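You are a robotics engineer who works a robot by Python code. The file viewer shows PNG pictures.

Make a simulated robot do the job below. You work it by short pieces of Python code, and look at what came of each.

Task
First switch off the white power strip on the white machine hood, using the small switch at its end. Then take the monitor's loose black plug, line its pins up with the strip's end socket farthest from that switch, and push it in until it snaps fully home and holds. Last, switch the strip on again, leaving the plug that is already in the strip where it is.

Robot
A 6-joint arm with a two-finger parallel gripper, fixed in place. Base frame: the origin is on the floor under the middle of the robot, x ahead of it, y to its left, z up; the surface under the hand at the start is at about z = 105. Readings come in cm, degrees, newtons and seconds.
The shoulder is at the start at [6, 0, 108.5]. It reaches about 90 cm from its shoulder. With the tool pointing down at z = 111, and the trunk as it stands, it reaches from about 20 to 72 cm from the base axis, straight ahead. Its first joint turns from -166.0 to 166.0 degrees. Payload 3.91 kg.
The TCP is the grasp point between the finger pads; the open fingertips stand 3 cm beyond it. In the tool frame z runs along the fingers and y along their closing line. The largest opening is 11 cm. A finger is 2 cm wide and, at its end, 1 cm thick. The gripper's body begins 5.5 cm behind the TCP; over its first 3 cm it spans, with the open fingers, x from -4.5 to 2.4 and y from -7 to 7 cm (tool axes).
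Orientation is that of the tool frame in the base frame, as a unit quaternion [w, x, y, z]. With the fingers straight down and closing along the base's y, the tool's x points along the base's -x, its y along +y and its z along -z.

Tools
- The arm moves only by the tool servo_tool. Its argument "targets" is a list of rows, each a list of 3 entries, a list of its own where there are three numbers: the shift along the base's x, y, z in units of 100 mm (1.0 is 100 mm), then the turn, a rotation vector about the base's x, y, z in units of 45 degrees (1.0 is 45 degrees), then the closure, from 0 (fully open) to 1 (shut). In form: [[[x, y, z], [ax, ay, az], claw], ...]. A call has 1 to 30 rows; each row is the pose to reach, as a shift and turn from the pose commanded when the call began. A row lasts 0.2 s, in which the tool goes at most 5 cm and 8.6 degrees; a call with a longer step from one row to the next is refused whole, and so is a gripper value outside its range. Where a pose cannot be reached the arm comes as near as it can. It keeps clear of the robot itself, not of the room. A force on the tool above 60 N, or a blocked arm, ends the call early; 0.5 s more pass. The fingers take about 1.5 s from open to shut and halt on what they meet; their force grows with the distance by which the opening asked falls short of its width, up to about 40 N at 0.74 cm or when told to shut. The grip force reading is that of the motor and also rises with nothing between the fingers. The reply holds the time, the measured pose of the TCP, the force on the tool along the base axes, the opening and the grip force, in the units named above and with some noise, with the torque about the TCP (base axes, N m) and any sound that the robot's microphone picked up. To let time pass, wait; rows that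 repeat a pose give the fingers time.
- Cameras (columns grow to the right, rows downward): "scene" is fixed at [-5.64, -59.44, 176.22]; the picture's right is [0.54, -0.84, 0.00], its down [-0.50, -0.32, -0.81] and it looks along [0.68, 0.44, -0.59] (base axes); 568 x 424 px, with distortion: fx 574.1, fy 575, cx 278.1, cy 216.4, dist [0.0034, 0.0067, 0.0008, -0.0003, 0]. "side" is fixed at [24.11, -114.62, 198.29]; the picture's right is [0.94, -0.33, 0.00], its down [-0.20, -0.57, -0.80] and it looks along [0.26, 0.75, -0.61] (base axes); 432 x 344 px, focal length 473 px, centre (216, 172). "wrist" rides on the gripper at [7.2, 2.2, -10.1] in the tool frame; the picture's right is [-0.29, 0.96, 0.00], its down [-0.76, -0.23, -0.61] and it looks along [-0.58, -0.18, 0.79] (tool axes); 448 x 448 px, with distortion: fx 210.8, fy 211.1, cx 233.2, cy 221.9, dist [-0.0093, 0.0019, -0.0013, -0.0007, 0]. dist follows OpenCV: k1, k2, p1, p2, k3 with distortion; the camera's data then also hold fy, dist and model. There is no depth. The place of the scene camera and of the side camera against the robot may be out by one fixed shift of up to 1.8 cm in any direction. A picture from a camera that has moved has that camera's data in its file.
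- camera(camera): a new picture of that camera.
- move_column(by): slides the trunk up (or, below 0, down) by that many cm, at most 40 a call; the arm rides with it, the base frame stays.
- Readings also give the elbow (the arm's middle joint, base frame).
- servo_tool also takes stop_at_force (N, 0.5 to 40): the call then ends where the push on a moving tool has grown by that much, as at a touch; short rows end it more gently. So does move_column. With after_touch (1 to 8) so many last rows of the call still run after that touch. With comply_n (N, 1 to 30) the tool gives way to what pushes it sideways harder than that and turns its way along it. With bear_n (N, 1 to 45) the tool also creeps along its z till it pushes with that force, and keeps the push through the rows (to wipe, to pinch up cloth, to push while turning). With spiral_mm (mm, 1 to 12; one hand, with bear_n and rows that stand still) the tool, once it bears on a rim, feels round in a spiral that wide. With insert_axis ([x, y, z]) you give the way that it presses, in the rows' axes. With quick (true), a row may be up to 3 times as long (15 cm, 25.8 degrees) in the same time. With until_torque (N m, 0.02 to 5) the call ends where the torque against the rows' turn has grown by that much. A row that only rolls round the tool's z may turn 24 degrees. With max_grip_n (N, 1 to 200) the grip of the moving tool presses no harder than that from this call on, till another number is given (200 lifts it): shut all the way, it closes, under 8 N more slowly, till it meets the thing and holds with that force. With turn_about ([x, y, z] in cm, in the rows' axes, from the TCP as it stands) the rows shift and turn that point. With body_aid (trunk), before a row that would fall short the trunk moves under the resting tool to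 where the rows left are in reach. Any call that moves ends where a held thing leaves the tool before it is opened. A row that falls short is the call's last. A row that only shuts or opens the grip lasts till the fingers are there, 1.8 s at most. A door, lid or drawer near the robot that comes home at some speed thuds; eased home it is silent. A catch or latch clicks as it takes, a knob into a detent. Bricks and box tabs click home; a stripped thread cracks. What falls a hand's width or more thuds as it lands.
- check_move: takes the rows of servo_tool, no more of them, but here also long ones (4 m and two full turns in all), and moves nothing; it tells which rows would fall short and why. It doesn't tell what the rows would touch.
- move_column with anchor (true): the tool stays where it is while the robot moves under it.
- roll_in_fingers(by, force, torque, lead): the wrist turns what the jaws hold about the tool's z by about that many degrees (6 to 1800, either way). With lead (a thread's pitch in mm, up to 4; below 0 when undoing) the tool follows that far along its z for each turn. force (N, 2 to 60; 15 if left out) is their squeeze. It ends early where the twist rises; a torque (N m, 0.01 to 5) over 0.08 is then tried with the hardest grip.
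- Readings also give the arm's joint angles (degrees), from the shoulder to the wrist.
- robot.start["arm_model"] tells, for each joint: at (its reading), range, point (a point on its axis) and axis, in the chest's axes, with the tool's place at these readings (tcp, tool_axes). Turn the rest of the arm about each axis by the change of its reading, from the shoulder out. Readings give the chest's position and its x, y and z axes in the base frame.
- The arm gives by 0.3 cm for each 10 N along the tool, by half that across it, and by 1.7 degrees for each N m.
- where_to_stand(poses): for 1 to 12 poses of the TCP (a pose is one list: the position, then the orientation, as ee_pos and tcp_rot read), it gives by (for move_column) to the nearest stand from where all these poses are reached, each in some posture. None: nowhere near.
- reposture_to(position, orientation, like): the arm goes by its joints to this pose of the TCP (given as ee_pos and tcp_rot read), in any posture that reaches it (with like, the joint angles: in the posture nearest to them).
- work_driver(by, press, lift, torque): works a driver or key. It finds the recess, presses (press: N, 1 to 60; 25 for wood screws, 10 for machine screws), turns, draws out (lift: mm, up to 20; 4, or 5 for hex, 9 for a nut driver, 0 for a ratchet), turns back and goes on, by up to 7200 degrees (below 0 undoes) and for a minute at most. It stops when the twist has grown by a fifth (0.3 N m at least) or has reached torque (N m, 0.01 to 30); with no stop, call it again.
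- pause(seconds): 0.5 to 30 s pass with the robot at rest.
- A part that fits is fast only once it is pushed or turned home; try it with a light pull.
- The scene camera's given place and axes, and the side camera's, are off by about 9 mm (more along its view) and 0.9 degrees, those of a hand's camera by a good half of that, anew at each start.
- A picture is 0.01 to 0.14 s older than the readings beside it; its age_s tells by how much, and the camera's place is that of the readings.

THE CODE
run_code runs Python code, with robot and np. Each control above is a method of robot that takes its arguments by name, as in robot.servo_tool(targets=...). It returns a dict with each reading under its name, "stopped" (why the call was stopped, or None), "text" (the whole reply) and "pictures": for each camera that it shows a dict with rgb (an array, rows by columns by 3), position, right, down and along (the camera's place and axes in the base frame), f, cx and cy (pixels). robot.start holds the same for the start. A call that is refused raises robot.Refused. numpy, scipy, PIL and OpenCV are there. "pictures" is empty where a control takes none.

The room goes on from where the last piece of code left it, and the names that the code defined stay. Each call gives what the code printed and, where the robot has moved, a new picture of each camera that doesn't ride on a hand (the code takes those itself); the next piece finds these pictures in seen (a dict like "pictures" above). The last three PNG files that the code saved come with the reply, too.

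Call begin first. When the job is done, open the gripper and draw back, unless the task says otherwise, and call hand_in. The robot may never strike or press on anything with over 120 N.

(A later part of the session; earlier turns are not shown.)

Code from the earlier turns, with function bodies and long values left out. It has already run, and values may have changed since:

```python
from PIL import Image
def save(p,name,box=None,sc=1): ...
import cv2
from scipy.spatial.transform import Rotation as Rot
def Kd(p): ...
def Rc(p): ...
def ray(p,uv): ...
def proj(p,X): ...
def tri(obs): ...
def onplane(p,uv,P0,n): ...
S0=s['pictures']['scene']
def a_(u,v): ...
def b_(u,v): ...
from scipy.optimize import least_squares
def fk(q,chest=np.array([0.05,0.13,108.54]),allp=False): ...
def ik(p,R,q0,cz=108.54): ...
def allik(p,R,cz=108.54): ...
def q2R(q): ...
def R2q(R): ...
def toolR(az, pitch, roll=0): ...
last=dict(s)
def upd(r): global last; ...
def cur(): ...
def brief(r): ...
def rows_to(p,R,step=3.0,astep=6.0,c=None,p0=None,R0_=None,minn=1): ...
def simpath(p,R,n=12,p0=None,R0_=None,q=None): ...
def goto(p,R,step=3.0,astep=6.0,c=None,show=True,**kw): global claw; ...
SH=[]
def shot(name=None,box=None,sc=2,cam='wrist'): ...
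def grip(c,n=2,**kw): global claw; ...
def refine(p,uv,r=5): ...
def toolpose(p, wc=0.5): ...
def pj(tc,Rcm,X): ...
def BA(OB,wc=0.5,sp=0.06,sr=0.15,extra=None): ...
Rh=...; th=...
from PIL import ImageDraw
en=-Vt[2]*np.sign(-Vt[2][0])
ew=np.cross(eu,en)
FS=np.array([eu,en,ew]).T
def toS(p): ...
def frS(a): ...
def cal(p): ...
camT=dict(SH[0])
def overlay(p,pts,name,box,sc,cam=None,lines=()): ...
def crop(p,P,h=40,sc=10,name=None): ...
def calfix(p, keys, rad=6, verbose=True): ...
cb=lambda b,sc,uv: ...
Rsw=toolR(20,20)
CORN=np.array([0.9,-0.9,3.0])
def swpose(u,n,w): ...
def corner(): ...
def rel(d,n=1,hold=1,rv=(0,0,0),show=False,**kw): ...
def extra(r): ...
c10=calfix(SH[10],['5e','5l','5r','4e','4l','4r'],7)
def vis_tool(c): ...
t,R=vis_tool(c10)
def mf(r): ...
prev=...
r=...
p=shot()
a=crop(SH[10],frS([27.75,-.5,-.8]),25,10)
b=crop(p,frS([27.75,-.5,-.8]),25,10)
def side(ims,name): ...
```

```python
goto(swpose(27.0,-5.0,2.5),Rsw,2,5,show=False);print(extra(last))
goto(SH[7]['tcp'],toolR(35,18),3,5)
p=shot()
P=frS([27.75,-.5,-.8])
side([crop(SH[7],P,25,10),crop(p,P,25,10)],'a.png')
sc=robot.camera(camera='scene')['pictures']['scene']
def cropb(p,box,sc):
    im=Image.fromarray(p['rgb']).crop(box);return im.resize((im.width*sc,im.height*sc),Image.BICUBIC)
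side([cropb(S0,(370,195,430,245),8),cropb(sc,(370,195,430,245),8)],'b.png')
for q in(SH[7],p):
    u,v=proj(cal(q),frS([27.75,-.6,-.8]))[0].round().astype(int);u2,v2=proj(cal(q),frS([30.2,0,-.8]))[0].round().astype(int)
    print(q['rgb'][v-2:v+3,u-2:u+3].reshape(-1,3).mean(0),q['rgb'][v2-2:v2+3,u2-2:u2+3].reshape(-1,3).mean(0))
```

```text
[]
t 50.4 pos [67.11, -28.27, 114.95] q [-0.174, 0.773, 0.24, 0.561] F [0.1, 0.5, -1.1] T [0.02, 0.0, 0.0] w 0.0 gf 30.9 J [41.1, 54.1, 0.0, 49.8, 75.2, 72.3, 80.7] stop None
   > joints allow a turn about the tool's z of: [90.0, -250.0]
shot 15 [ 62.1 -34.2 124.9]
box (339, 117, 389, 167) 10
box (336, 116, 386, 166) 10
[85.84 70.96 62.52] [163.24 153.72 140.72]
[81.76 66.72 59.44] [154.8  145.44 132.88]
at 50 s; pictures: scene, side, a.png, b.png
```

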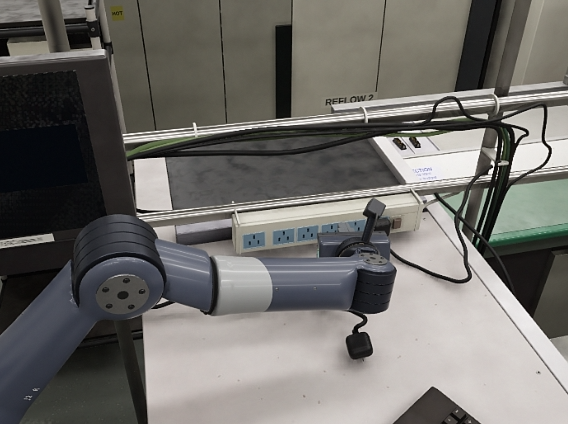

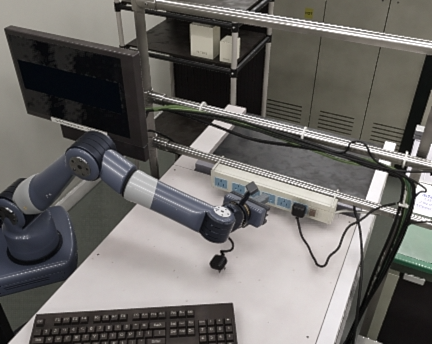

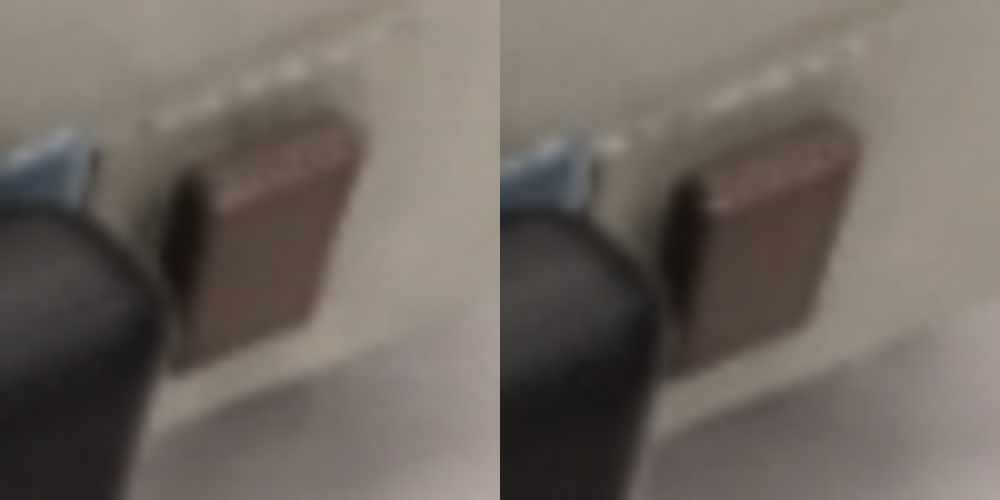

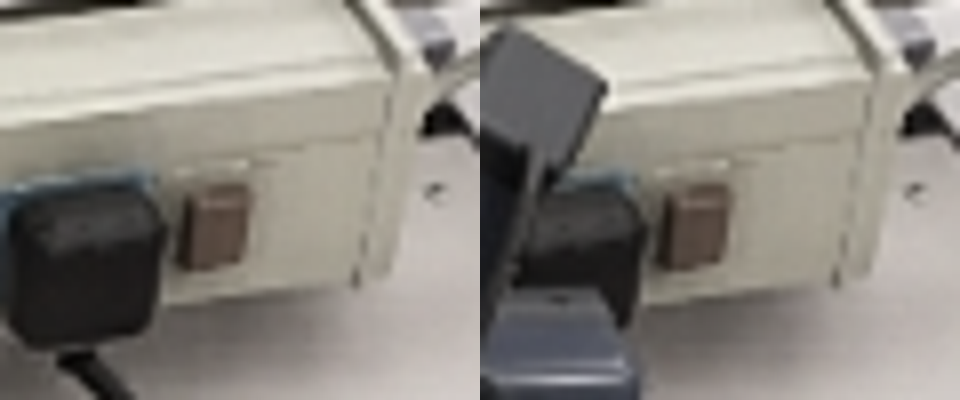

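```python
PL=np.array([51.1,-39.5,108.5])
goto(np.array([60,-33,120.]),toolR(40,35),3,6,c=0.0,show=False)
goto(np.array([50.5,-39.5,115.5]),toolR(45,55),3,6)
p=shot();i1=len(SH)-1;a=crop(p,PL,45,8,'a.png')
goto(np.array([52.,-39.0,116.]),toolR(45,88),3,6)
p=shot();b=crop(p,PL,45,8,'b.png')
goto(np.array([50.5,-38.0,116.]),toolR(135,88),3,8)
p=shot();c=crop(p,PL,45,8,'c.png')
```

```text
t 54.0 pos [50.55, -39.43, 115.39] q [-0.114, 0.881, 0.367, 0.276] F [0.4, -1.0, -0.8] T [0.01, -0.01, -0.04] w 11.02 gf 0.1 J [52.8, 50.2, 0.0, 37.9, 34.6, 95.9, 84.5] stop None
   > joints allow a turn about the tool's z of: [80.0, -250.0]
shot 16 [ 52.03 -40.8  127.84]
box (209, 162, 299, 252) 8
t 55.7 pos [51.95, -38.86, 115.96] q [-0.006, 0.924, 0.382, 0.016] F [0.9, 0.3, 0.5] T [0.01, 0.04, 0.0] w 11.02 gf 0.0 J [40.9, 51.2, 0.0, 28.7, 2.0, 99.9, 94.5] stop None
   > joints allow a turn about the tool's z of: [70.0, -260.0]
shot 17 [ 58.39 -35.66 126.5 ]
box (195, 134, 285, 224) 8
t 58.5 pos [50.53, -38.03, 115.97] q [-0.016, 0.382, 0.924, 0.009] F [-0.4, 0.1, -0.3] T [0.01, -0.03, 0.0] w 11.02 gf 0.0 J [40.7, 49.1, 0.0, 32.5, 0.4, 100.4, 4.2] stop None
   > joints allow a turn about the tool's z of: [160.0, -170.0]
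shot 18 [ 47.14 -31.69 126.47]
box (191, 139, 281, 229) 8
at 58 s; pictures: scene, side, a.png, b.png, c.png
```

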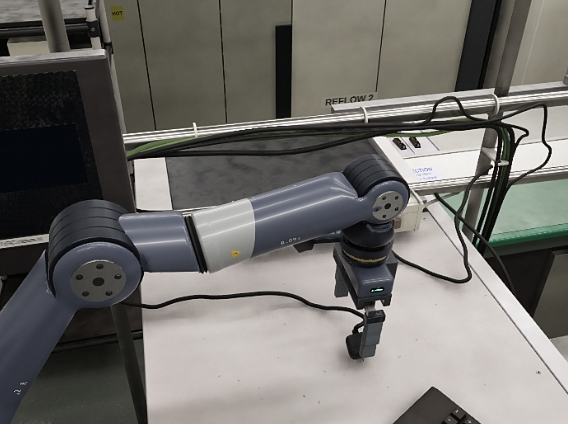

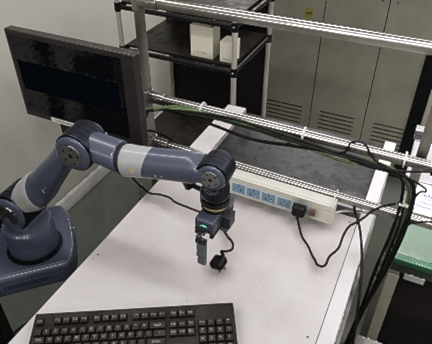

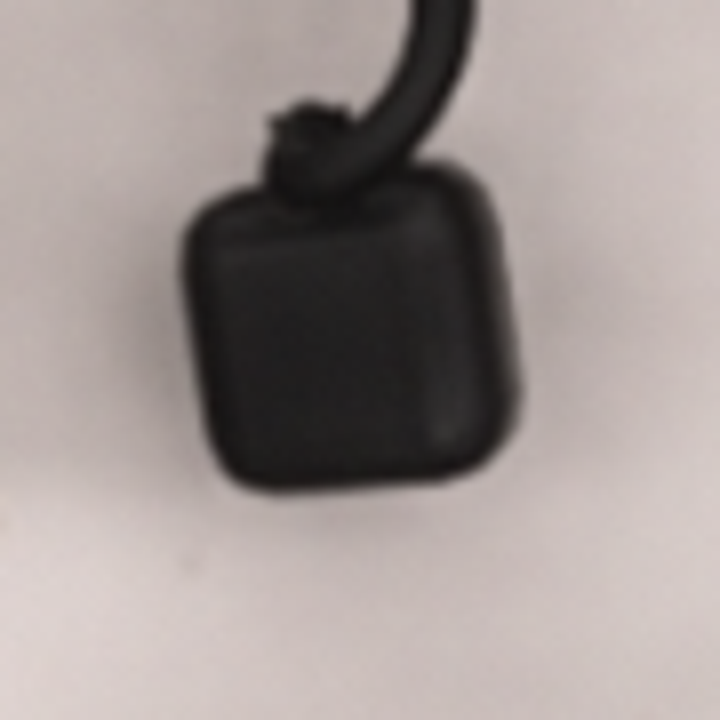

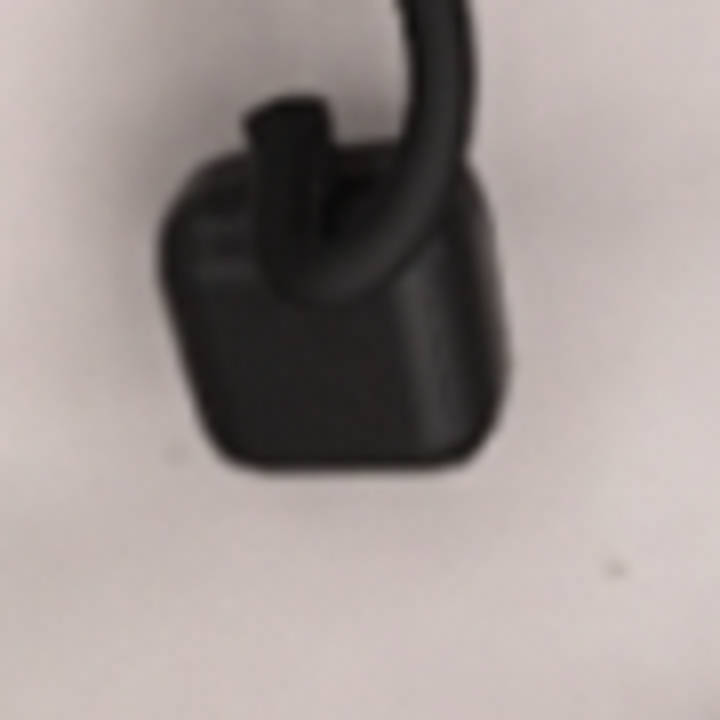

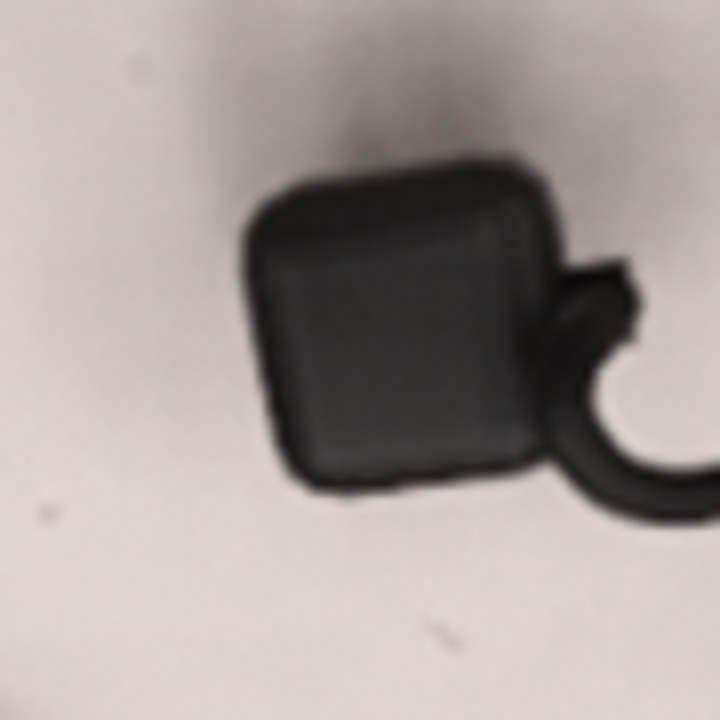

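```python
goto(np.array([47.,-35.5,112.5]),toolR(-45,55,180),3,6)
p=shot();crop(p,PL-[0,0,1],45,8,'a.png')
goto(np.array([47.,-39,116.]),toolR(0,65,180),3,6,show=False)
goto(np.array([47.3,-43,113.]),toolR(45,58,180),3,6)
p=shot('c.png');crop(p,PL-[0,0,1],45,8,'b.png')
```

```text
t 60.9 pos [47.13, -35.6, 112.57] q [0.279, 0.367, 0.88, -0.114] F [0.1, -0.6, 0.3] T [0.02, -0.01, 0.01] w 11.02 gf 0.0 J [39.8, 23.4, 0.0, 85.4, -5.0, 36.4, 8.5] stop None
   > joints allow a turn about the tool's z of: [160.0, -180.0]
shot 19 [ 40.36 -25.74 116.59]
box (199, 138, 289, 228) 8
t 65.8 pos [47.35, -42.91, 113.03] q [0.258, -0.368, 0.887, 0.106] F [-0.3, -0.1, -1.3] T [0.05, -0.04, 0.0] w 11.02 gf 0.0 J [56.5, 52.4, 0.0, 36.9, 31.8, 96.5, -99.5] stop None
   > joints allow a turn about the tool's z of: [270.0, -70.0]
shot 20 [ 37.57 -49.45 117.69]
box (194, 135, 284, 225) 8
at 66 s; pictures: scene, side, a.png, c.png, b.png
```

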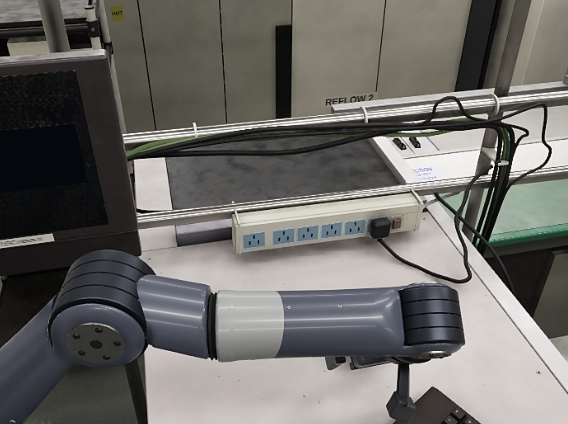

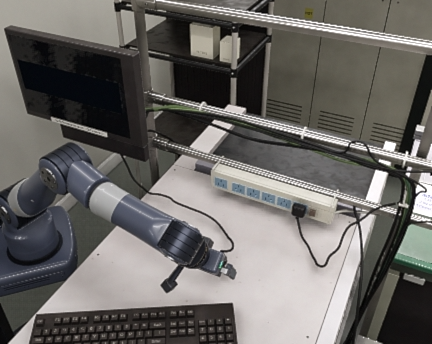

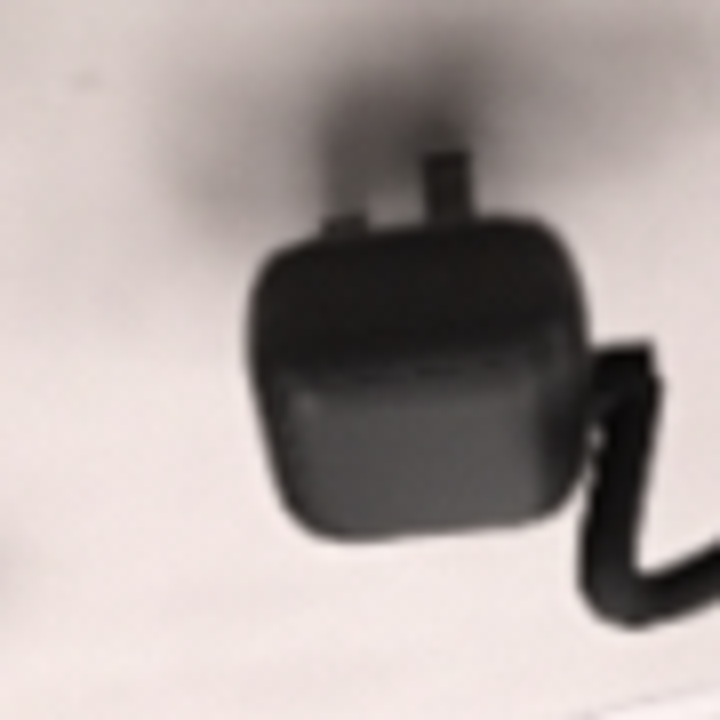

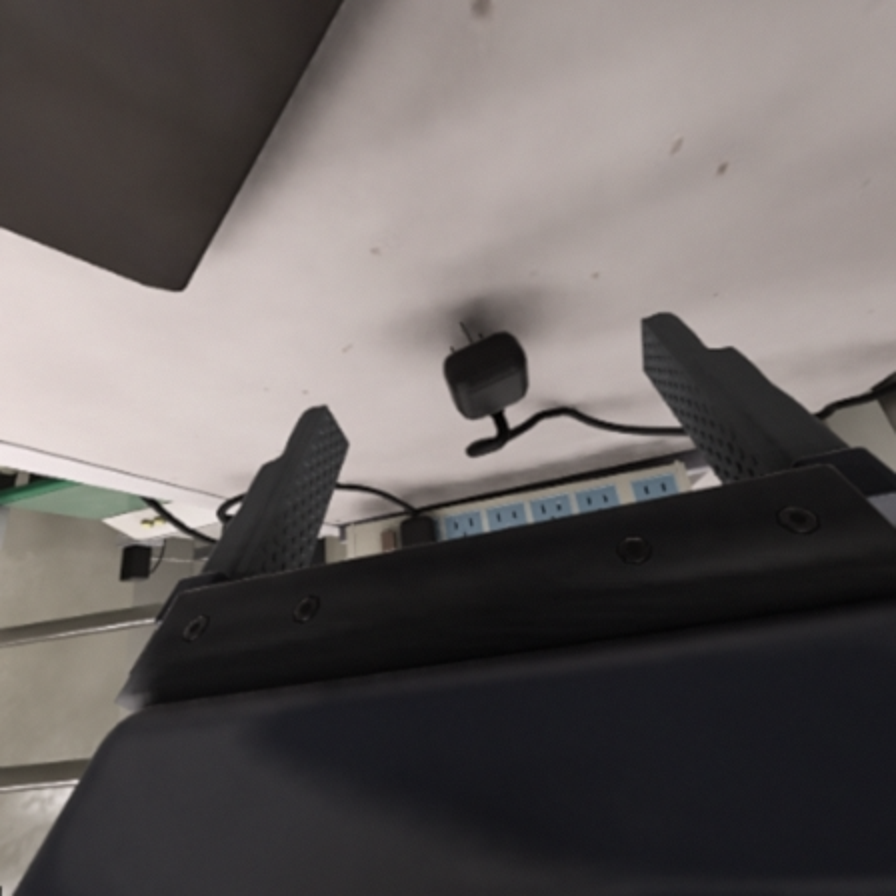

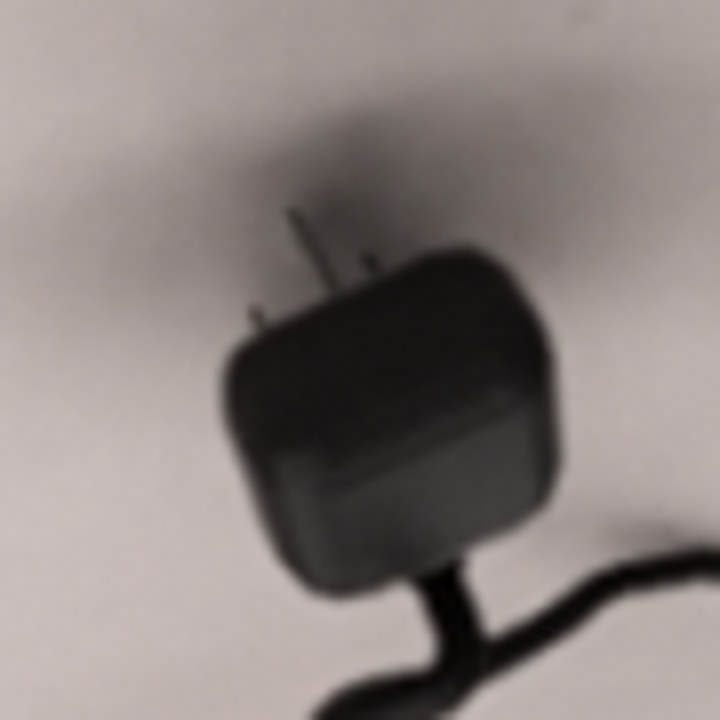

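```python
from scipy import ndimage as ndi
def rays(c,UV):
    K,d=Kd(c);x=cv2.undistortPoints(np.array(UV,float).reshape(-1,1,2),K,d)[:,0]
    V=np.c_[x,np.ones(len(x))]@Rc(c).T;return np.array(c['position'],float),V/np.linalg.norm(V,axis=1)[:,None]
def outline(p,uv,n=90,rmax=34):
    g=p['rgb'].astype(float).mean(2);out=[]
    for a in np.linspace(0,2*np.pi,n,endpoint=False):
        rr=np.arange(6,rmax,0.1);xs=uv[0]+rr*np.cos(a);ys=uv[1]+rr*np.sin(a)
        v=ndi.map_coordinates(g,[ys,xs],order=1)
        dv=ndi.gaussian_filter1d(v,4,order=1)
        idx=np.where(v>95)[0]
        if not len(idx): continue
        k0=idx[0];lo=max(k0-20,0);k=lo+np.argmax(dv[lo:k0+20])
        out.append((xs[k],ys[k]))
    return np.array(out)
def sdf_ray(o,V,c,R,h,r):
    t0=(c-o)@V.T;ts=t0[:,None]+np.linspace(-3,3,121)[None]
    P=(o+V[:,None,:]*ts[:,:,None]-c)@R
    q=np.abs(P)-(h-r);d=np.linalg.norm(np.maximum(q,0),axis=2)+np.minimum(q.max(2),0)-r
    return d.min(1)
PV=[16,17,18,19,20]
cen={16:cb((209,162),8,(350,335)),17:cb((195,134),8,(335,320)),18:cb((191,139),8,(400,325)),19:cb((199,138),8,(420,380)),20:cb((194,135),8,(395,420))}
OL={i:outline(SH[i],cen[i]) for i in PV};CC={i:cal(SH[i]) for i in PV}
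print(tri([(CC[i],cen[i]) for i in PV]))
RY={i:rays(CC[i],OL[i]) for i in PV}
def plugR(x): # columns: cord direction, left, up(back)
    return Rot.from_euler('ZYX',x,degrees=True).as_matrix()
def f(x):
    res=[]
    for j,i in enumerate(PV):
        o,V=RY[i];res.append(sdf_ray(o+x[10+3*j:13+3*j],V,x[:3],plugR(x[3:6]),x[6:9],x[9])/0.03)
    res.append(x[10:]/0.06*2)
    return np.concatenate(res)
x0=np.r_[tri([(CC[i],cen[i]) for i in PV])[0],40,0,0,1.7,1.7,1.1,.6,np.zeros(15)]
r_=least_squares(f,x0,loss='cauchy',f_scale=1.5,diff_step=None);r_=least_squares(f,r_.x,loss='cauchy',f_scale=1.0)
xp=r_.x;print(xp[:10],xp[10:].reshape(-1,3),r_.cost)
ims=[]
for j,i in enumerate(PV):
    box=tuple(int(v) for v in(cen[i][0]-36,cen[i][1]-36,cen[i][0]+36,cen[i][1]+36));im=cropb(SH[i],box,5);d=ImageDraw.Draw(im)
    o,V=RY[i];e=sdf_ray(o+xp[10+3*j:13+3*j],V,xp[:3],plugR(xp[3:6]),xp[6:9],xp[9])
    for uv,ee in zip(OL[i],e):
        u,v=(uv+.5-box[:2])*5;d.ellipse((u-1.5,v-1.5,u+1.5,v+1.5),fill=(0,255,0) if abs(ee)<.04 else (255,0,0))
    ims.append(im)
side(ims[:3],'a.png');side(ims[3:],'b.png')
Rp=plugR(xp[3:6]);cp=xp[:3]
for n,(a,b) in {'earth':((345,215),(293,207)),'left':((447,152),(370,253))}.items():
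    P,e=tri([(CC[19],cb((199,138),8,a)),(CC[20],cb((194,135),8,b))]);print(n,P,(P-cp)@Rp,e)
```

```text
(array([ 51.293, -39.033, 107.966]), [0.03, 0.07, 0.04, 0.12, 0.06])
[ 51.389 -38.997 108.059  39.51   -7.148 -15.388   1.825   1.826   1.169   0.881] [[ 0.061  0.052 -0.035]
 [ 0.013 -0.017 -0.117]
 [-0.005  0.004  0.018]
 [-0.003 -0.021  0.048]
 [-0.028  0.012 -0.005]] 208.71325297537481
earth [ 51.534 -39.857 105.081] [-0.802  0.042 -2.997] [0.05, 0.05]
left [ 52.042 -38.413 105.058] [ 0.495  0.853 -2.966] [0.06, 0.06]
at 66 s; pictures: a.png, b.png
```

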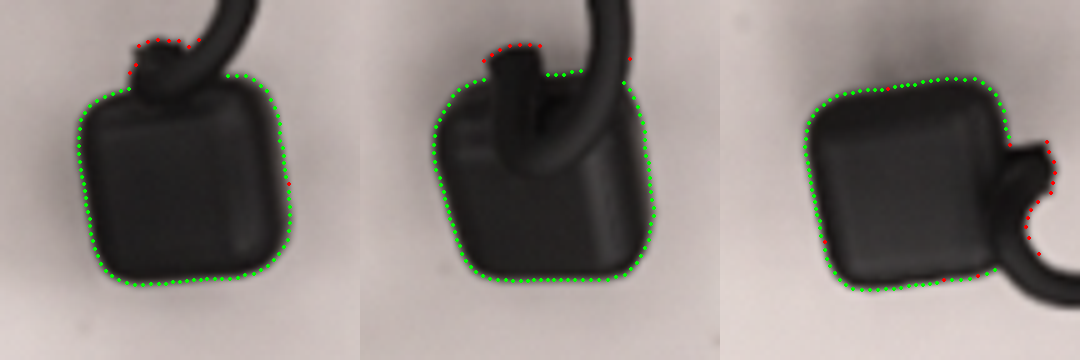

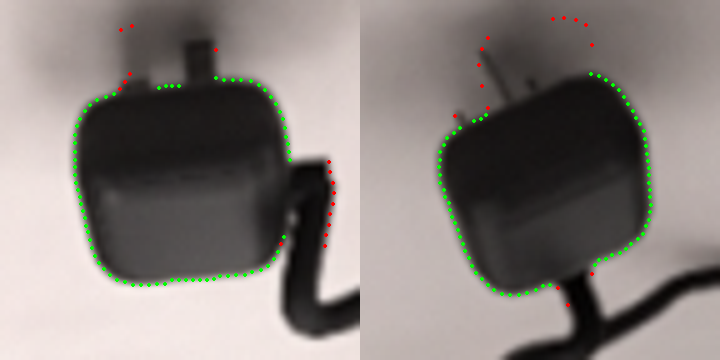

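```python
TH=np.radians(22)
Xp,Yp,Zp=Rp.T
zt=-Zp*np.cos(TH)+Xp*np.sin(TH);xt=-Xp*np.cos(TH)-Zp*np.sin(TH)
Rg=np.array([xt,np.cross(zt,xt),zt]).T
tipc=cp+zt*0.55
Pg=tipc-3*zt
print(Pg,zt,np.degrees(np.arctan2(zt[1],zt[0])),np.degrees(np.arcsin(-zt[2])))
print(allik(Pg,Rg))
print('cam',Pg+Rg@th)
for o in(3,3.5,5.5):
    print(o,[(Pg+Rg@np.array([x,y,3]))[2].round(2) for x in(-1,1) for y in(-o-1,o+1)])
print('body',[(Pg+Rg@np.array([x,y,-5.5])).round(1) for x in(-4.5,2.4) for y in(-7,7)])
# plug pose when home: X_p=-ew, Z_p=-en
Rp_in=np.array([-ew,np.cross(-en,-ew),-en]).T
Rin=Rp_in@Rp.T@Rg
cin=frS([0,-1.17,-0.8]);Pin=cin+Rp_in@Rp.T@(Pg-cp)
print(Pin,allik(Pin,Rin))
```

```text
[ 50.093 -39.285 110.118] [ 0.529  0.117 -0.84 ] 12.51330632000617 57.180614057347896
[array([  51.55 ,   40.596,    0.   ,   62.95 , -147.361,  -64.697,   75.685]), array([  51.57 ,   40.621,    0.   ,   62.917,   32.634,   64.715, -104.326])]
cam [ 39.216 -43.909 114.797]
3 [np.float64(109.12), np.float64(107.02), np.float64(108.18), np.float64(106.07)]
3.5 [np.float64(109.26), np.float64(106.89), np.float64(108.31), np.float64(105.94)]
5.5 [np.float64(109.78), np.float64(106.36), np.float64(108.83), np.float64(105.41)]
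body [array([ 54.1, -42.4, 118.7]), array([ 45.8, -31.7, 115. ]), array([ 49.8, -46.8, 115.4]), array([ 41.6, -36.1, 111.8])]
[ 59.031 -15.288 111.509] [array([  36.187,   40.402,    0.   ,   78.93 , -105.746,  -72.69 , -113.953]), array([36.2  , 40.429,  0.   , 78.925, 74.25 , 72.697, 66.024])]
at 66 s; pictures: none, as the robot has not moved
```

```python
goto(np.array([46,-41,122.]),toolR(35,58,180),3,6,show=False)
Pf=np.array([49,-36,126.]);Rf=toolR(-5,35,180)
goto(Pf,Rf,3,6)
sol=allik(Pf,Rf);print(sol)
q0=np.array(last['joint angles']);q1=[q for q in sol if q[5]<0][0]
for a in np.linspace(0,1,9):
    p_,R_=fk(q0+(q1-q0)*a);print(p_.round(0),'cam',(p_+R_@th).round(0))
```

```text
t 69.7 pos [49.05, -35.95, 126.14] q [0.462, 0.039, 0.886, -0.018] F [-0.3, -0.4, -0.4] T [-0.04, 0.03, -0.06] w 11.02 gf 0.1 J [52.8, 20.9, 0.0, 73.7, 49.1, 53.8, -66.6] stop None
   > joints allow a turn about the tool's z of: [240.0, -100.0]
[array([  52.89 ,   20.961,    0.   ,   73.915, -130.792,  -53.408,  112.971]), array([ 52.916,  20.983,   0.   ,  73.898,  49.214,  53.426, -67.05 ])]
[ 49. -36. 126.] cam [ 37. -33. 126.]
[ 46. -43. 125.] cam [ 35. -36. 126.]
[ 43. -48. 127.] cam [ 35. -39. 126.]
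[ 43. -51. 132.] cam [ 36. -41. 128.]
[ 45. -51. 136.] cam [ 38. -43. 129.]
[ 48. -48. 138.] cam [ 40. -42. 131.]
[ 51. -44. 137.] cam [ 41. -39. 130.]
[ 51. -39. 132.] cam [ 40. -36. 128.]
[ 49. -36. 126.] cam [ 37. -33. 126.]
at 70 s; pictures: scene, side
```

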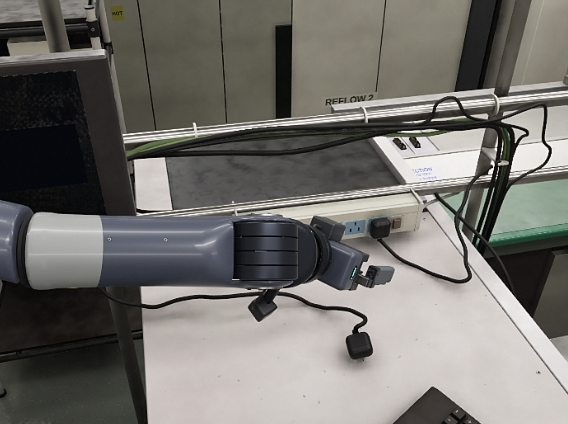

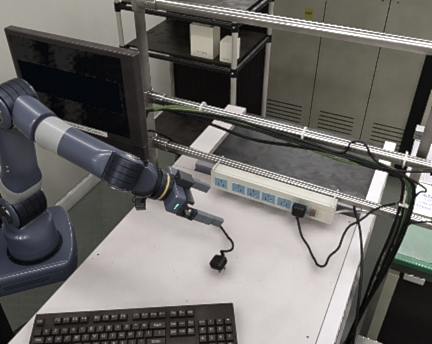

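```python
r=upd(robot.reposture_to(position=[float(v) for v in Pf],orientation=R2q(Rf),like=[float(v) for v in q1]));brief(r)
if r['joint angles'][5]<0:
    goto(Pg-zt*6+np.array([0,0,1.5]),Rg,2.5,5,c=1-7/11)
    goto(Pg-zt*4,Rg,1.5,5)
    p=shot('a.png')
```

```text
t 74.2 pos [49.01, -36.01, 125.91] q [0.462, 0.04, 0.886, -0.02] F [0.3, -0.1, 0.1] T [0.02, 0.0, 0.02] w 11.02 gf 0.1 J [52.8, 20.8, 0.0, 74.0, -130.7, -53.4, 113.1] stop None
t 76.7 pos [47.01, -39.92, 116.8] q [0.279, -0.341, 0.897, -0.042] F [-0.5, -0.4, -0.6] T [0.02, -0.03, 0.03] w 7.01 gf 0.0 J [54.6, 35.5, 0.0, 59.3, -148.7, -73.6, 77.8] stop None
   > joints allow a turn about the tool's z of: [90.0, -250.0]
t 77.9 pos [47.8, -39.87, 113.51] q [0.279, -0.341, 0.897, -0.04] F [0.3, -0.3, 0.3] T [0.0, -0.02, -0.01] w 7.01 gf 0.0 J [53.6, 37.2, 0.0, 62.4, -148.0, -69.0, 76.0] stop None
   > joints allow a turn about the tool's z of: [90.0, -240.0]
shot 21 [ 36.83 -43.74 118.01]
at 78 s; pictures: scene, side, a.png
```

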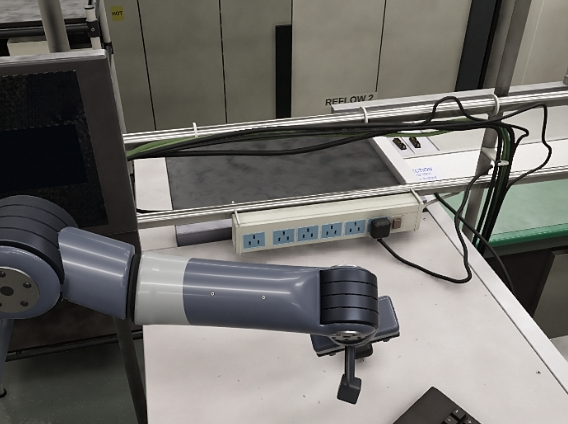

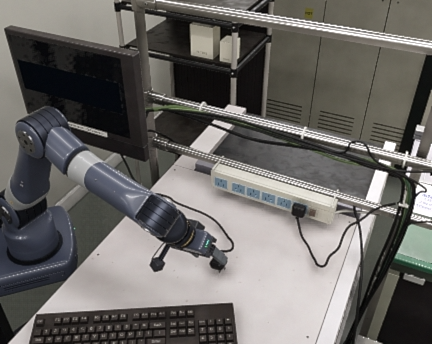

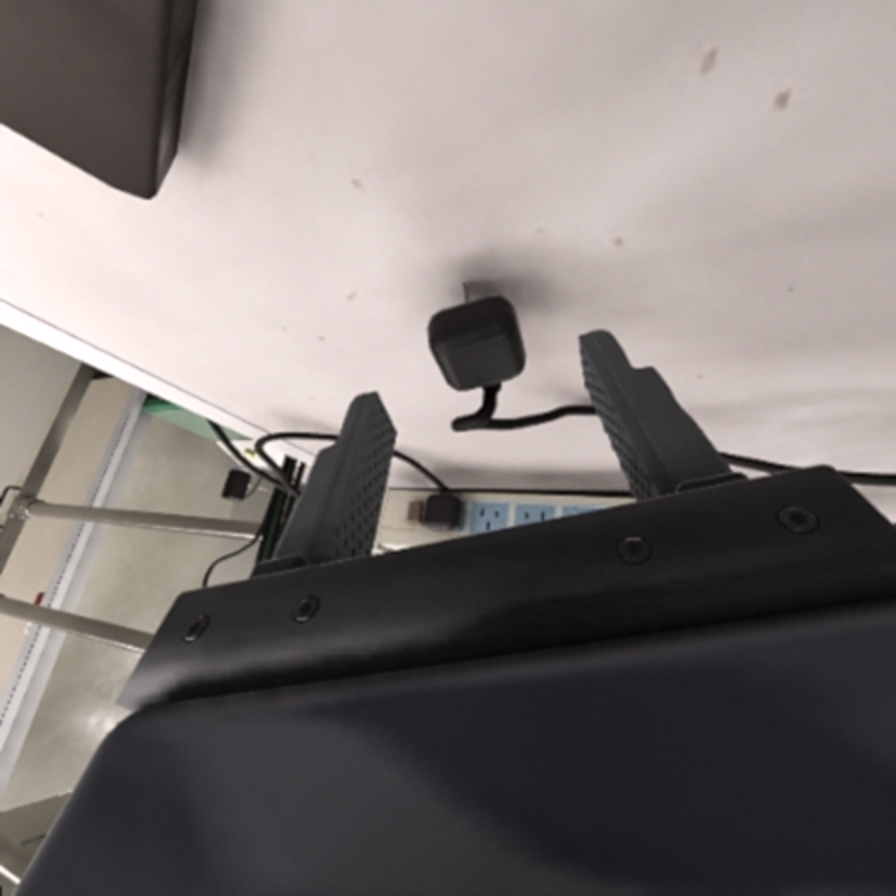

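```python
goto(Pg,Rg,0.7,5,stop_at_force=4)
grip(1-4.6/11,3)
p=shot()
hp=xp[6:9];rp=xp[9]
PINS=np.array([[-0.8,0,-2.98],[0.49,0.79,-2.98],[0.49,-0.79,-2.98]])
def fitplug(p,c0,R0_,cam,excl=None,prior=(0.3,3)):
    uv=proj(cam,c0)[0];ol=outline(p,uv,120,40)
    o,V=rays(cam,ol);e=sdf_ray(o,V,c0,R0_,hp,rp);m=np.abs(e)<0.3
    V=V[m]
    f=lambda x:np.r_[sdf_ray(o,V,c0+x[:3],Rot.from_rotvec(np.radians(x[3:])).as_matrix()@R0_,hp,rp)/0.03,x[:3]/prior[0],x[3:]/prior[1]]
    r=least_squares(f,np.zeros(6),loss='cauchy')
    return c0+r.x[:3],Rot.from_rotvec(np.radians(r.x[3:])).as_matrix()@R0_,r.x,m.sum()
t,R=toolpose(p)
c_t=R.T@(cp-t);R_t=R.T@Rp;print(c_t)
print(fitplug(p,c_t,R_t,camT))
overlay(p,c_t+PINS@R_t.T,'a.png',(170,120,310,260),6,camT)
```

```text
t 80.1 pos [50.2, -39.24, 109.93] q [0.279, -0.341, 0.897, -0.041] F [-0.8, -0.8, -0.8] T [0.02, 0.02, -0.01] w 7.01 gf 0.2 J [51.3, 40.4, 0.0, 63.3, -147.4, -64.3, 75.8] stop None
   > joints allow a turn about the tool's z of: [90.0, -240.0]
t 81.2 pos [50.21, -39.19, 109.99] q [0.28, -0.34, 0.897, -0.04] F [0.8, 1.0, -0.3] T [0.02, 0.01, -0.03] w 4.62 gf 0.0 J [51.2, 40.4, 0.0, 63.4, -147.4, -64.3, 75.8] stop None
   > mean force: [0.22, 0.13, -0.08]
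   > joints allow a turn about the tool's z of: [90.0, -240.0]
shot 22 [ 39.04 -43.15 114.6 ]
[ 0.111 -0.135  2.316]
(array([ 0.168, -0.062,  2.084]), array([[-0.924, -0.003, -0.382],
       [-0.005,  1.   ,  0.005],
       [ 0.382,  0.007, -0.924]]), array([ 0.057,  0.072, -0.232,  0.311,  0.474,  0.196]), np.int64(93))
at 81 s; pictures: scene, side, a.png
```

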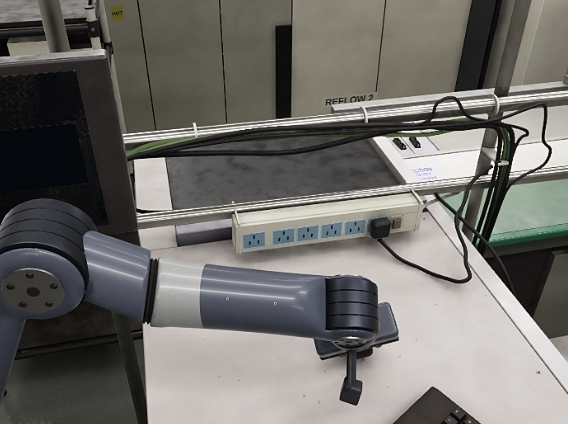

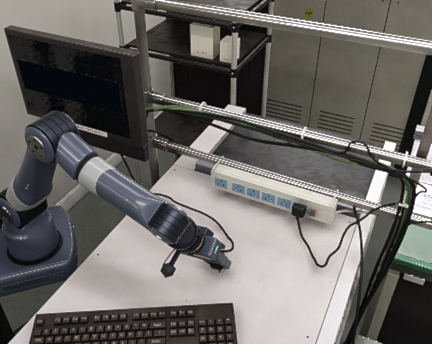

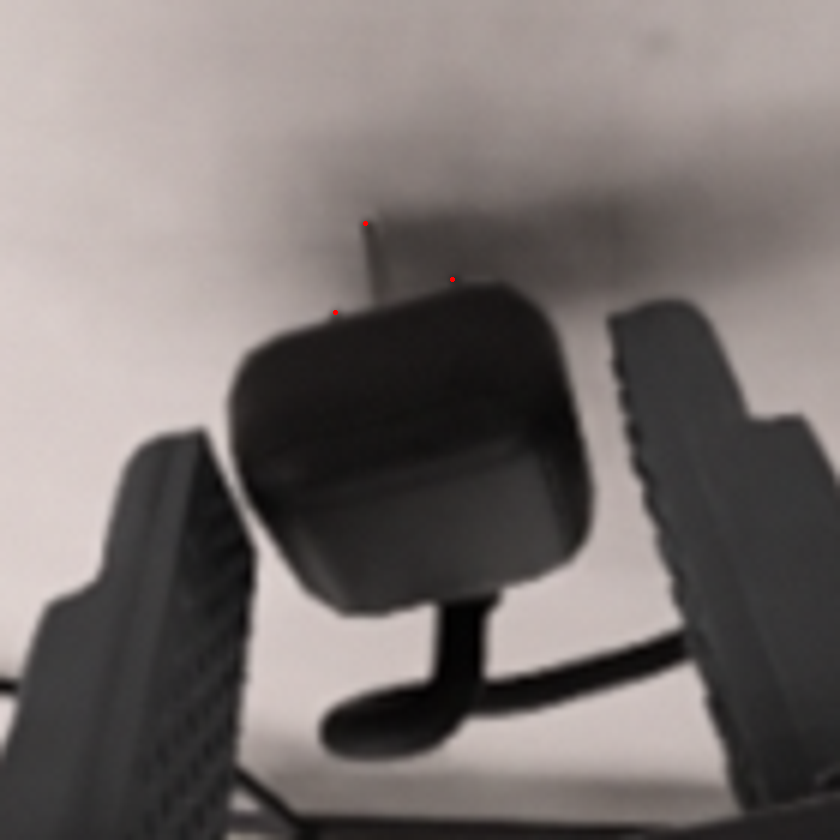

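```python
t,R=cur()
rel(R@np.array([0.08,-0.06,-0.22]),1,2,show=True)
grip(1-3.5/11,3)
grip(1.0,3)
p=shot();overlay(p,[],'a.png',(170,120,310,260),5,camT)
rel([0,0,3.0],4,2,show=True)
p=shot('c.png');overlay(p,[],'b.png',(170,120,310,260),5,camT)
```

```text
t 81.9 pos [50.16, -39.38, 110.22] q [0.28, -0.34, 0.897, -0.04] F [0.1, -0.3, -0.9] T [-0.03, 0.0, 0.02] w 4.62 gf 0.0 J [51.4, 40.3, 0.0, 63.0, -147.5, -64.7, 75.9] stop None
   > mean force: [-0.48, 0.07, -0.15]
   > joints allow a turn about the tool's z of: [90.0, -240.0]
t 83.5 pos [50.1, -39.38, 110.26] q [0.28, -0.341, 0.897, -0.04] F [-0.7, 0.8, -0.9] T [-0.04, -0.01, -0.01] w 3.72 gf 12.0 J [51.5, 40.3, 0.0, 63.1, -147.5, -64.8, 75.9] stop None
   > mean force: [-0.08, -0.16, 0.21]
   > joints allow a turn about the tool's z of: [90.0, -240.0]
t 84.5 pos [50.07, -39.3, 110.15] q [0.278, -0.34, 0.897, -0.04] F [-0.5, -0.8, -0.2] T [0.02, 0.02, 0.02] w 3.68 gf 39.2 J [51.4, 40.4, 0.0, 62.8, -147.6, -65.0, 76.1] stop None
   > mean force: [0.01, 0.12, 0.09]
   > joints allow a turn about the tool's z of: [90.0, -240.0]
shot 23 [ 39.05 -43.37 114.83]
t 85.8 pos [50.15, -39.31, 113.27] q [0.278, -0.34, 0.898, -0.041] F [0.2, -0.3, -1.3] T [-0.01, -0.01, -0.01] w 3.68 gf 39.2 J [51.4, 38.9, 0.0, 59.9, -148.7, -68.8, 78.6] stop None
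   > mean force: [0.16, 0.15, -0.7]
   > joints allow a turn about the tool's z of: [90.0, -250.0]
shot 24 [ 38.98 -43.27 117.91]
at 86 s; pictures: scene, side, a.png, c.png, b.png
```

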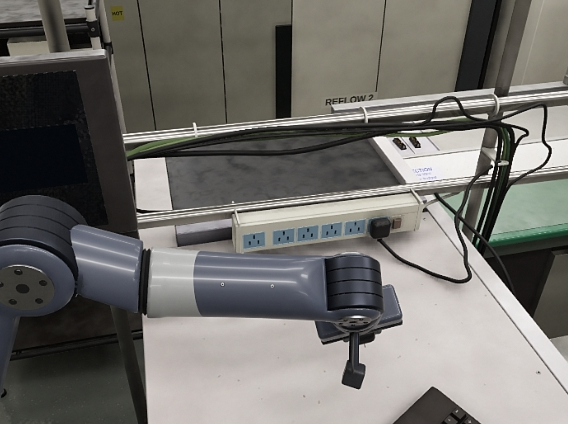

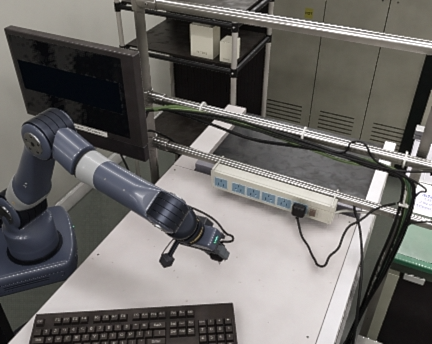

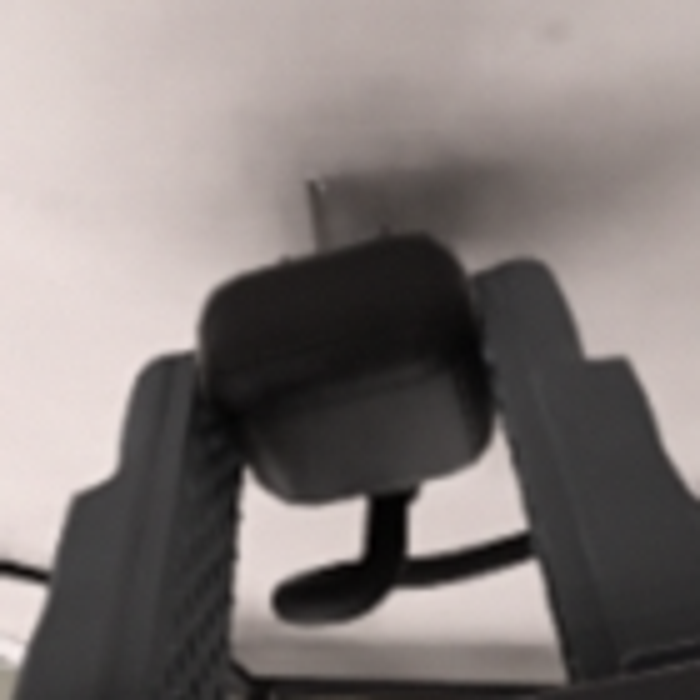

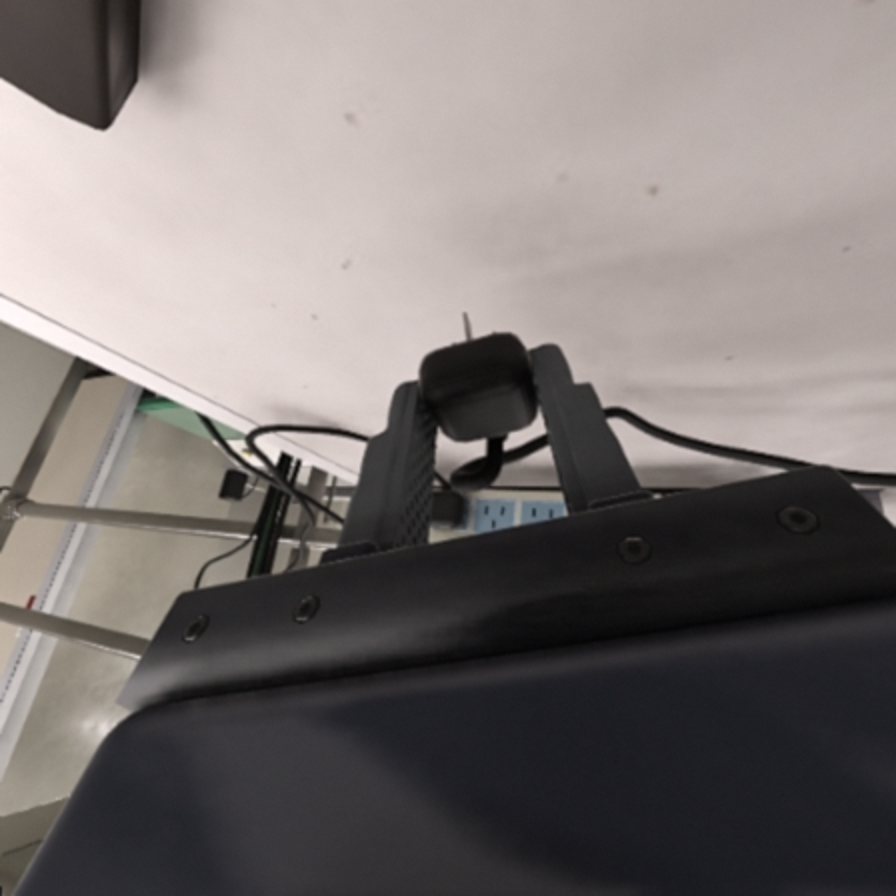

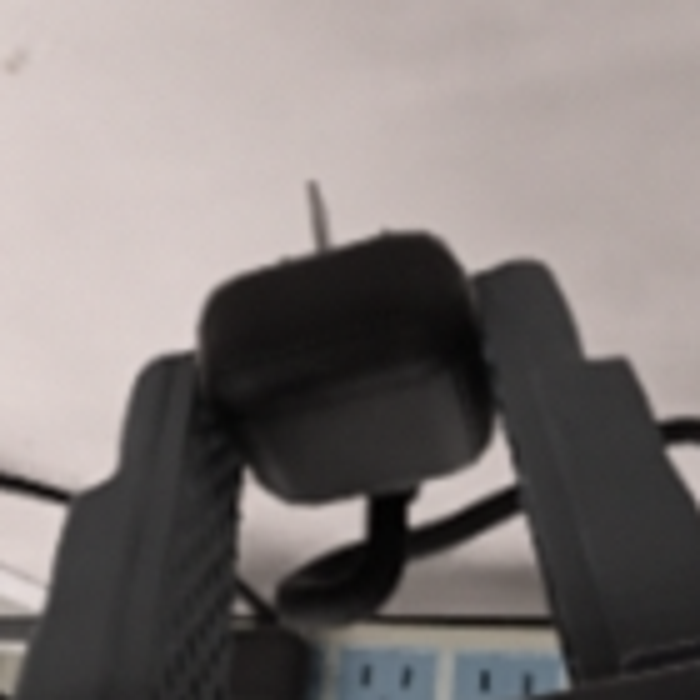

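```python
t,R=cur()
goto(t+[0,2,5],R,2,5,show=False)
Pm=np.array([52,-30,119.]);Rm_=toolR(30,42,75)
q=simpath(Pm,Rm_,5)
simpath(Pin-en*6+np.array([0,0,4]),Rin,5,Pm,Rm_,q)
goto(Pm,Rm_,2,5)
p=shot('a.png')
```

```text
1 [  50.   33.    0.   62. -145.  -70.   63.] 0.0 elb [ 17. -13. 141.] wr [ 38. -39. 135.] cam [ 40. -42. 123.]
2 [  50.   32.    0.   65. -141.  -70.   42.] 0.0 elb [ 17. -13. 141.] wr [ 38. -38. 134.] cam [ 42. -42. 123.]
3 [  50.   32.    0.   66. -136.  -70.   23.] 0.0 elb [ 17. -13. 141.] wr [ 38. -38. 133.] cam [ 44. -42. 123.]
4 [  50.   32.    0.   67. -133.  -73.    4.] 0.0 elb [ 17. -13. 141.] wr [ 38. -38. 133.] cam [ 47. -42. 124.]
5 [  49.   33.    0.   66. -131.  -76.  -14.] 0.0 elb [ 17. -13. 141.] wr [ 39. -38. 133.] cam [ 49. -40. 126.]
1 [  48.   32.    0.   71. -125.  -73.  -35.] 0.0 elb [ 17. -12. 141.] wr [ 38. -36. 131.] cam [ 50. -38. 126.]
2 [  47.   32.    0.   75. -119.  -73.  -55.] 0.0 elb [ 17. -12. 141.] wr [ 38. -35. 128.] cam [ 51. -35. 126.]
3 [  46.   33.    0.   77. -114.  -74.  -75.] 0.0 elb [ 18. -12. 141.] wr [ 39. -34. 126.] cam [ 52. -32. 126.]
4 [  45.   34.    0.   78. -111.  -77.  -94.] 0.0 elb [ 19. -13. 140.] wr [ 40. -34. 125.] cam [ 52. -29. 126.]
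5 [  43.   36.    0.   78. -110.  -80. -111.] 0.0 elb [ 20. -13. 140.] wr [ 41. -33. 123.] cam [ 52. -26. 126.]
t 91.1 pos [52.02, -30.0, 118.82] q [-0.323, 0.845, -0.349, 0.245] F [-0.5, -1.1, -0.5] T [0.02, 0.03, -0.06] w 3.68 gf 38.8 J [48.9, 32.8, 0.0, 65.9, -131.5, -76.2, -14.0] stop None
   > joints allow a turn about the tool's z of: [180.0, -150.0]
shot 25 [ 49.23 -40.29 125.48]
at 91 s; pictures: scene, side, a.png
```

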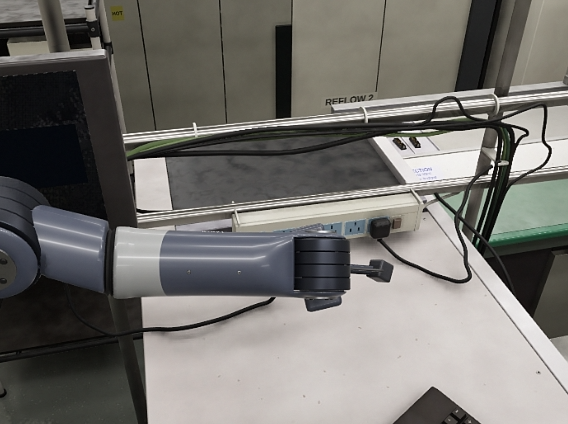

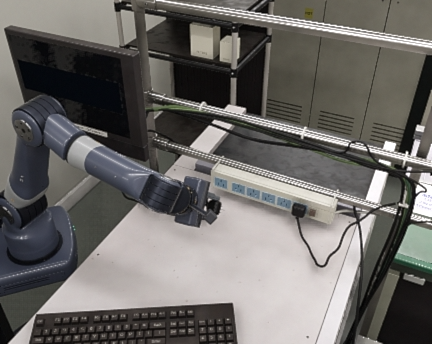

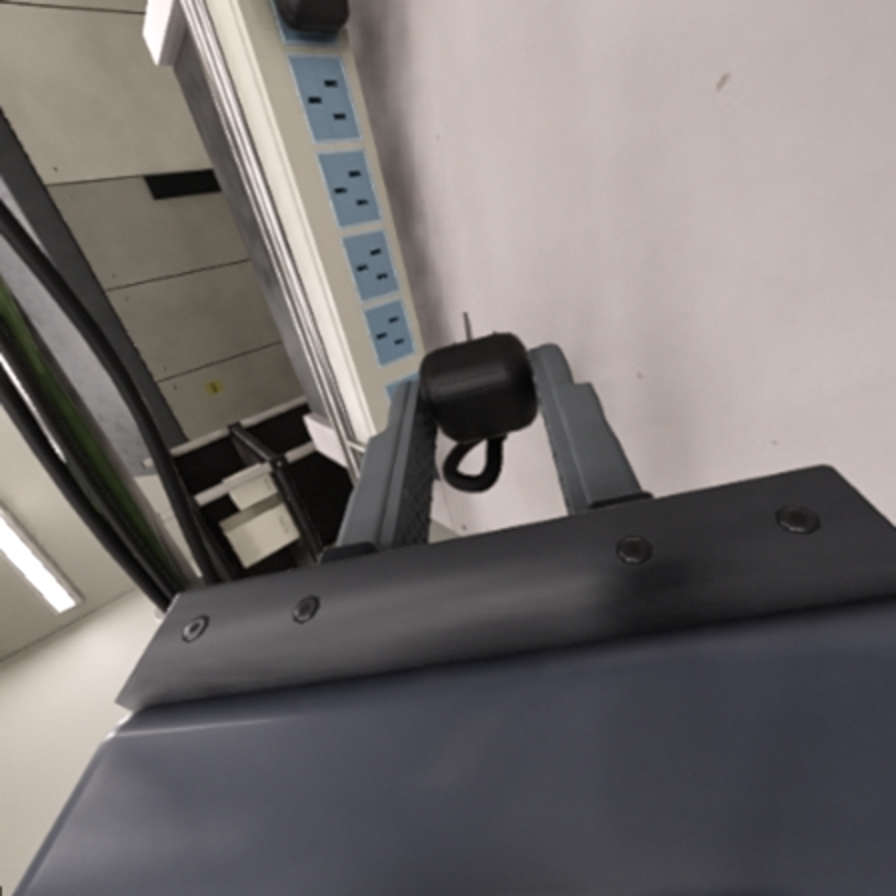

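```python
goto(Pin-en*6+np.array([0,0,3.5]),Rin,2,5)
p=shot('a.png')
def outline2(p,uv,angs,rmax=40):
    g=p['rgb'].astype(float).mean(2);out=[]
    for a in np.radians(angs):
        rr=np.arange(6,rmax,0.1);xs=uv[0]+rr*np.cos(a);ys=uv[1]+rr*np.sin(a)
        v=ndi.map_coordinates(g,[ys,xs],order=1);dv=ndi.gaussian_filter1d(v,4,order=1)
        idx=np.where(v>110)[0]
        if not len(idx): continue
        k0=idx[0];lo=max(k0-20,0);k=lo+np.argmax(dv[lo:k0+20]);out.append((xs[k],ys[k]))
    return np.array(out)
def inhand(p,c0,R0_):
    uv=proj(camT,c0)[0];ol=outline2(p,uv,np.arange(0,360,3.))
    o,V=rays(camT,ol);e=sdf_ray(o,V,c0,R0_,hp,rp);m=np.abs(e)<0.3;V=V[m]
    def f(x):
        Rr=Rot.from_rotvec(np.radians(x[3:])).as_matrix()@R0_
        return np.r_[sdf_ray(o,V,c0+x[:3],Rr,hp,rp)/0.03,x[:3]/0.2,x[3:]/np.array([0.7,3,0.7])]
    r=least_squares(f,np.zeros(6),loss='cauchy')
    return c0+r.x[:3],Rot.from_rotvec(np.radians(r.x[3:])).as_matrix()@R0_,r.x,m.sum()
Rt0=Rg.T@Rp;ct0=np.array([0.05,0,2.4])
for i in(24,25,26):
    ct,Rt,x,n=inhand(SH[i],ct0,Rt0);print(ct,x,n)
def pinlines(c,R):
    L=[]
    for P in PINS:
        L.append(np.array([P+[-.25,0,1.8],P+[-.25,0,0],P+[.25,0,0],P+[.25,0,1.8]])@R.T+c)
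    return L
ct,Rt,x,n=inhand(SH[25],ct0,Rt0)
a=overlay(SH[25],ct+PINS@Rt.T,None,(205,145,275,230),8,camT,pinlines(ct,Rt));b=cropb(SH[25],(205,145,275,230),8)
side([a,b],'b.png')
```

```text
t 94.8 pos [54.91, -19.48, 115.12] q [-0.223, 0.767, 0.311, 0.514] F [0.3, -0.4, 0.5] T [-0.03, 0.0, 0.0] w 3.71 gf 40.2 J [43.1, 36.5, 0.0, 78.3, -109.5, -79.9, -111.4] stop None
   > joints allow a turn about the tool's z of: [280.0, -60.0]
shot 26 [ 51.66 -26.06 125.46]
[ 0.074 -0.028  2.36 ] [ 0.024 -0.028 -0.04  -0.285  0.948  0.248] 80
[ 0.074 -0.032  2.37 ] [ 0.024 -0.032 -0.03  -0.247  0.559  0.326] 69
[ 0.073 -0.027  2.379] [ 0.023 -0.027 -0.021 -0.829  0.454  1.056] 62
at 95 s; pictures: scene, side, a.png, b.png
```

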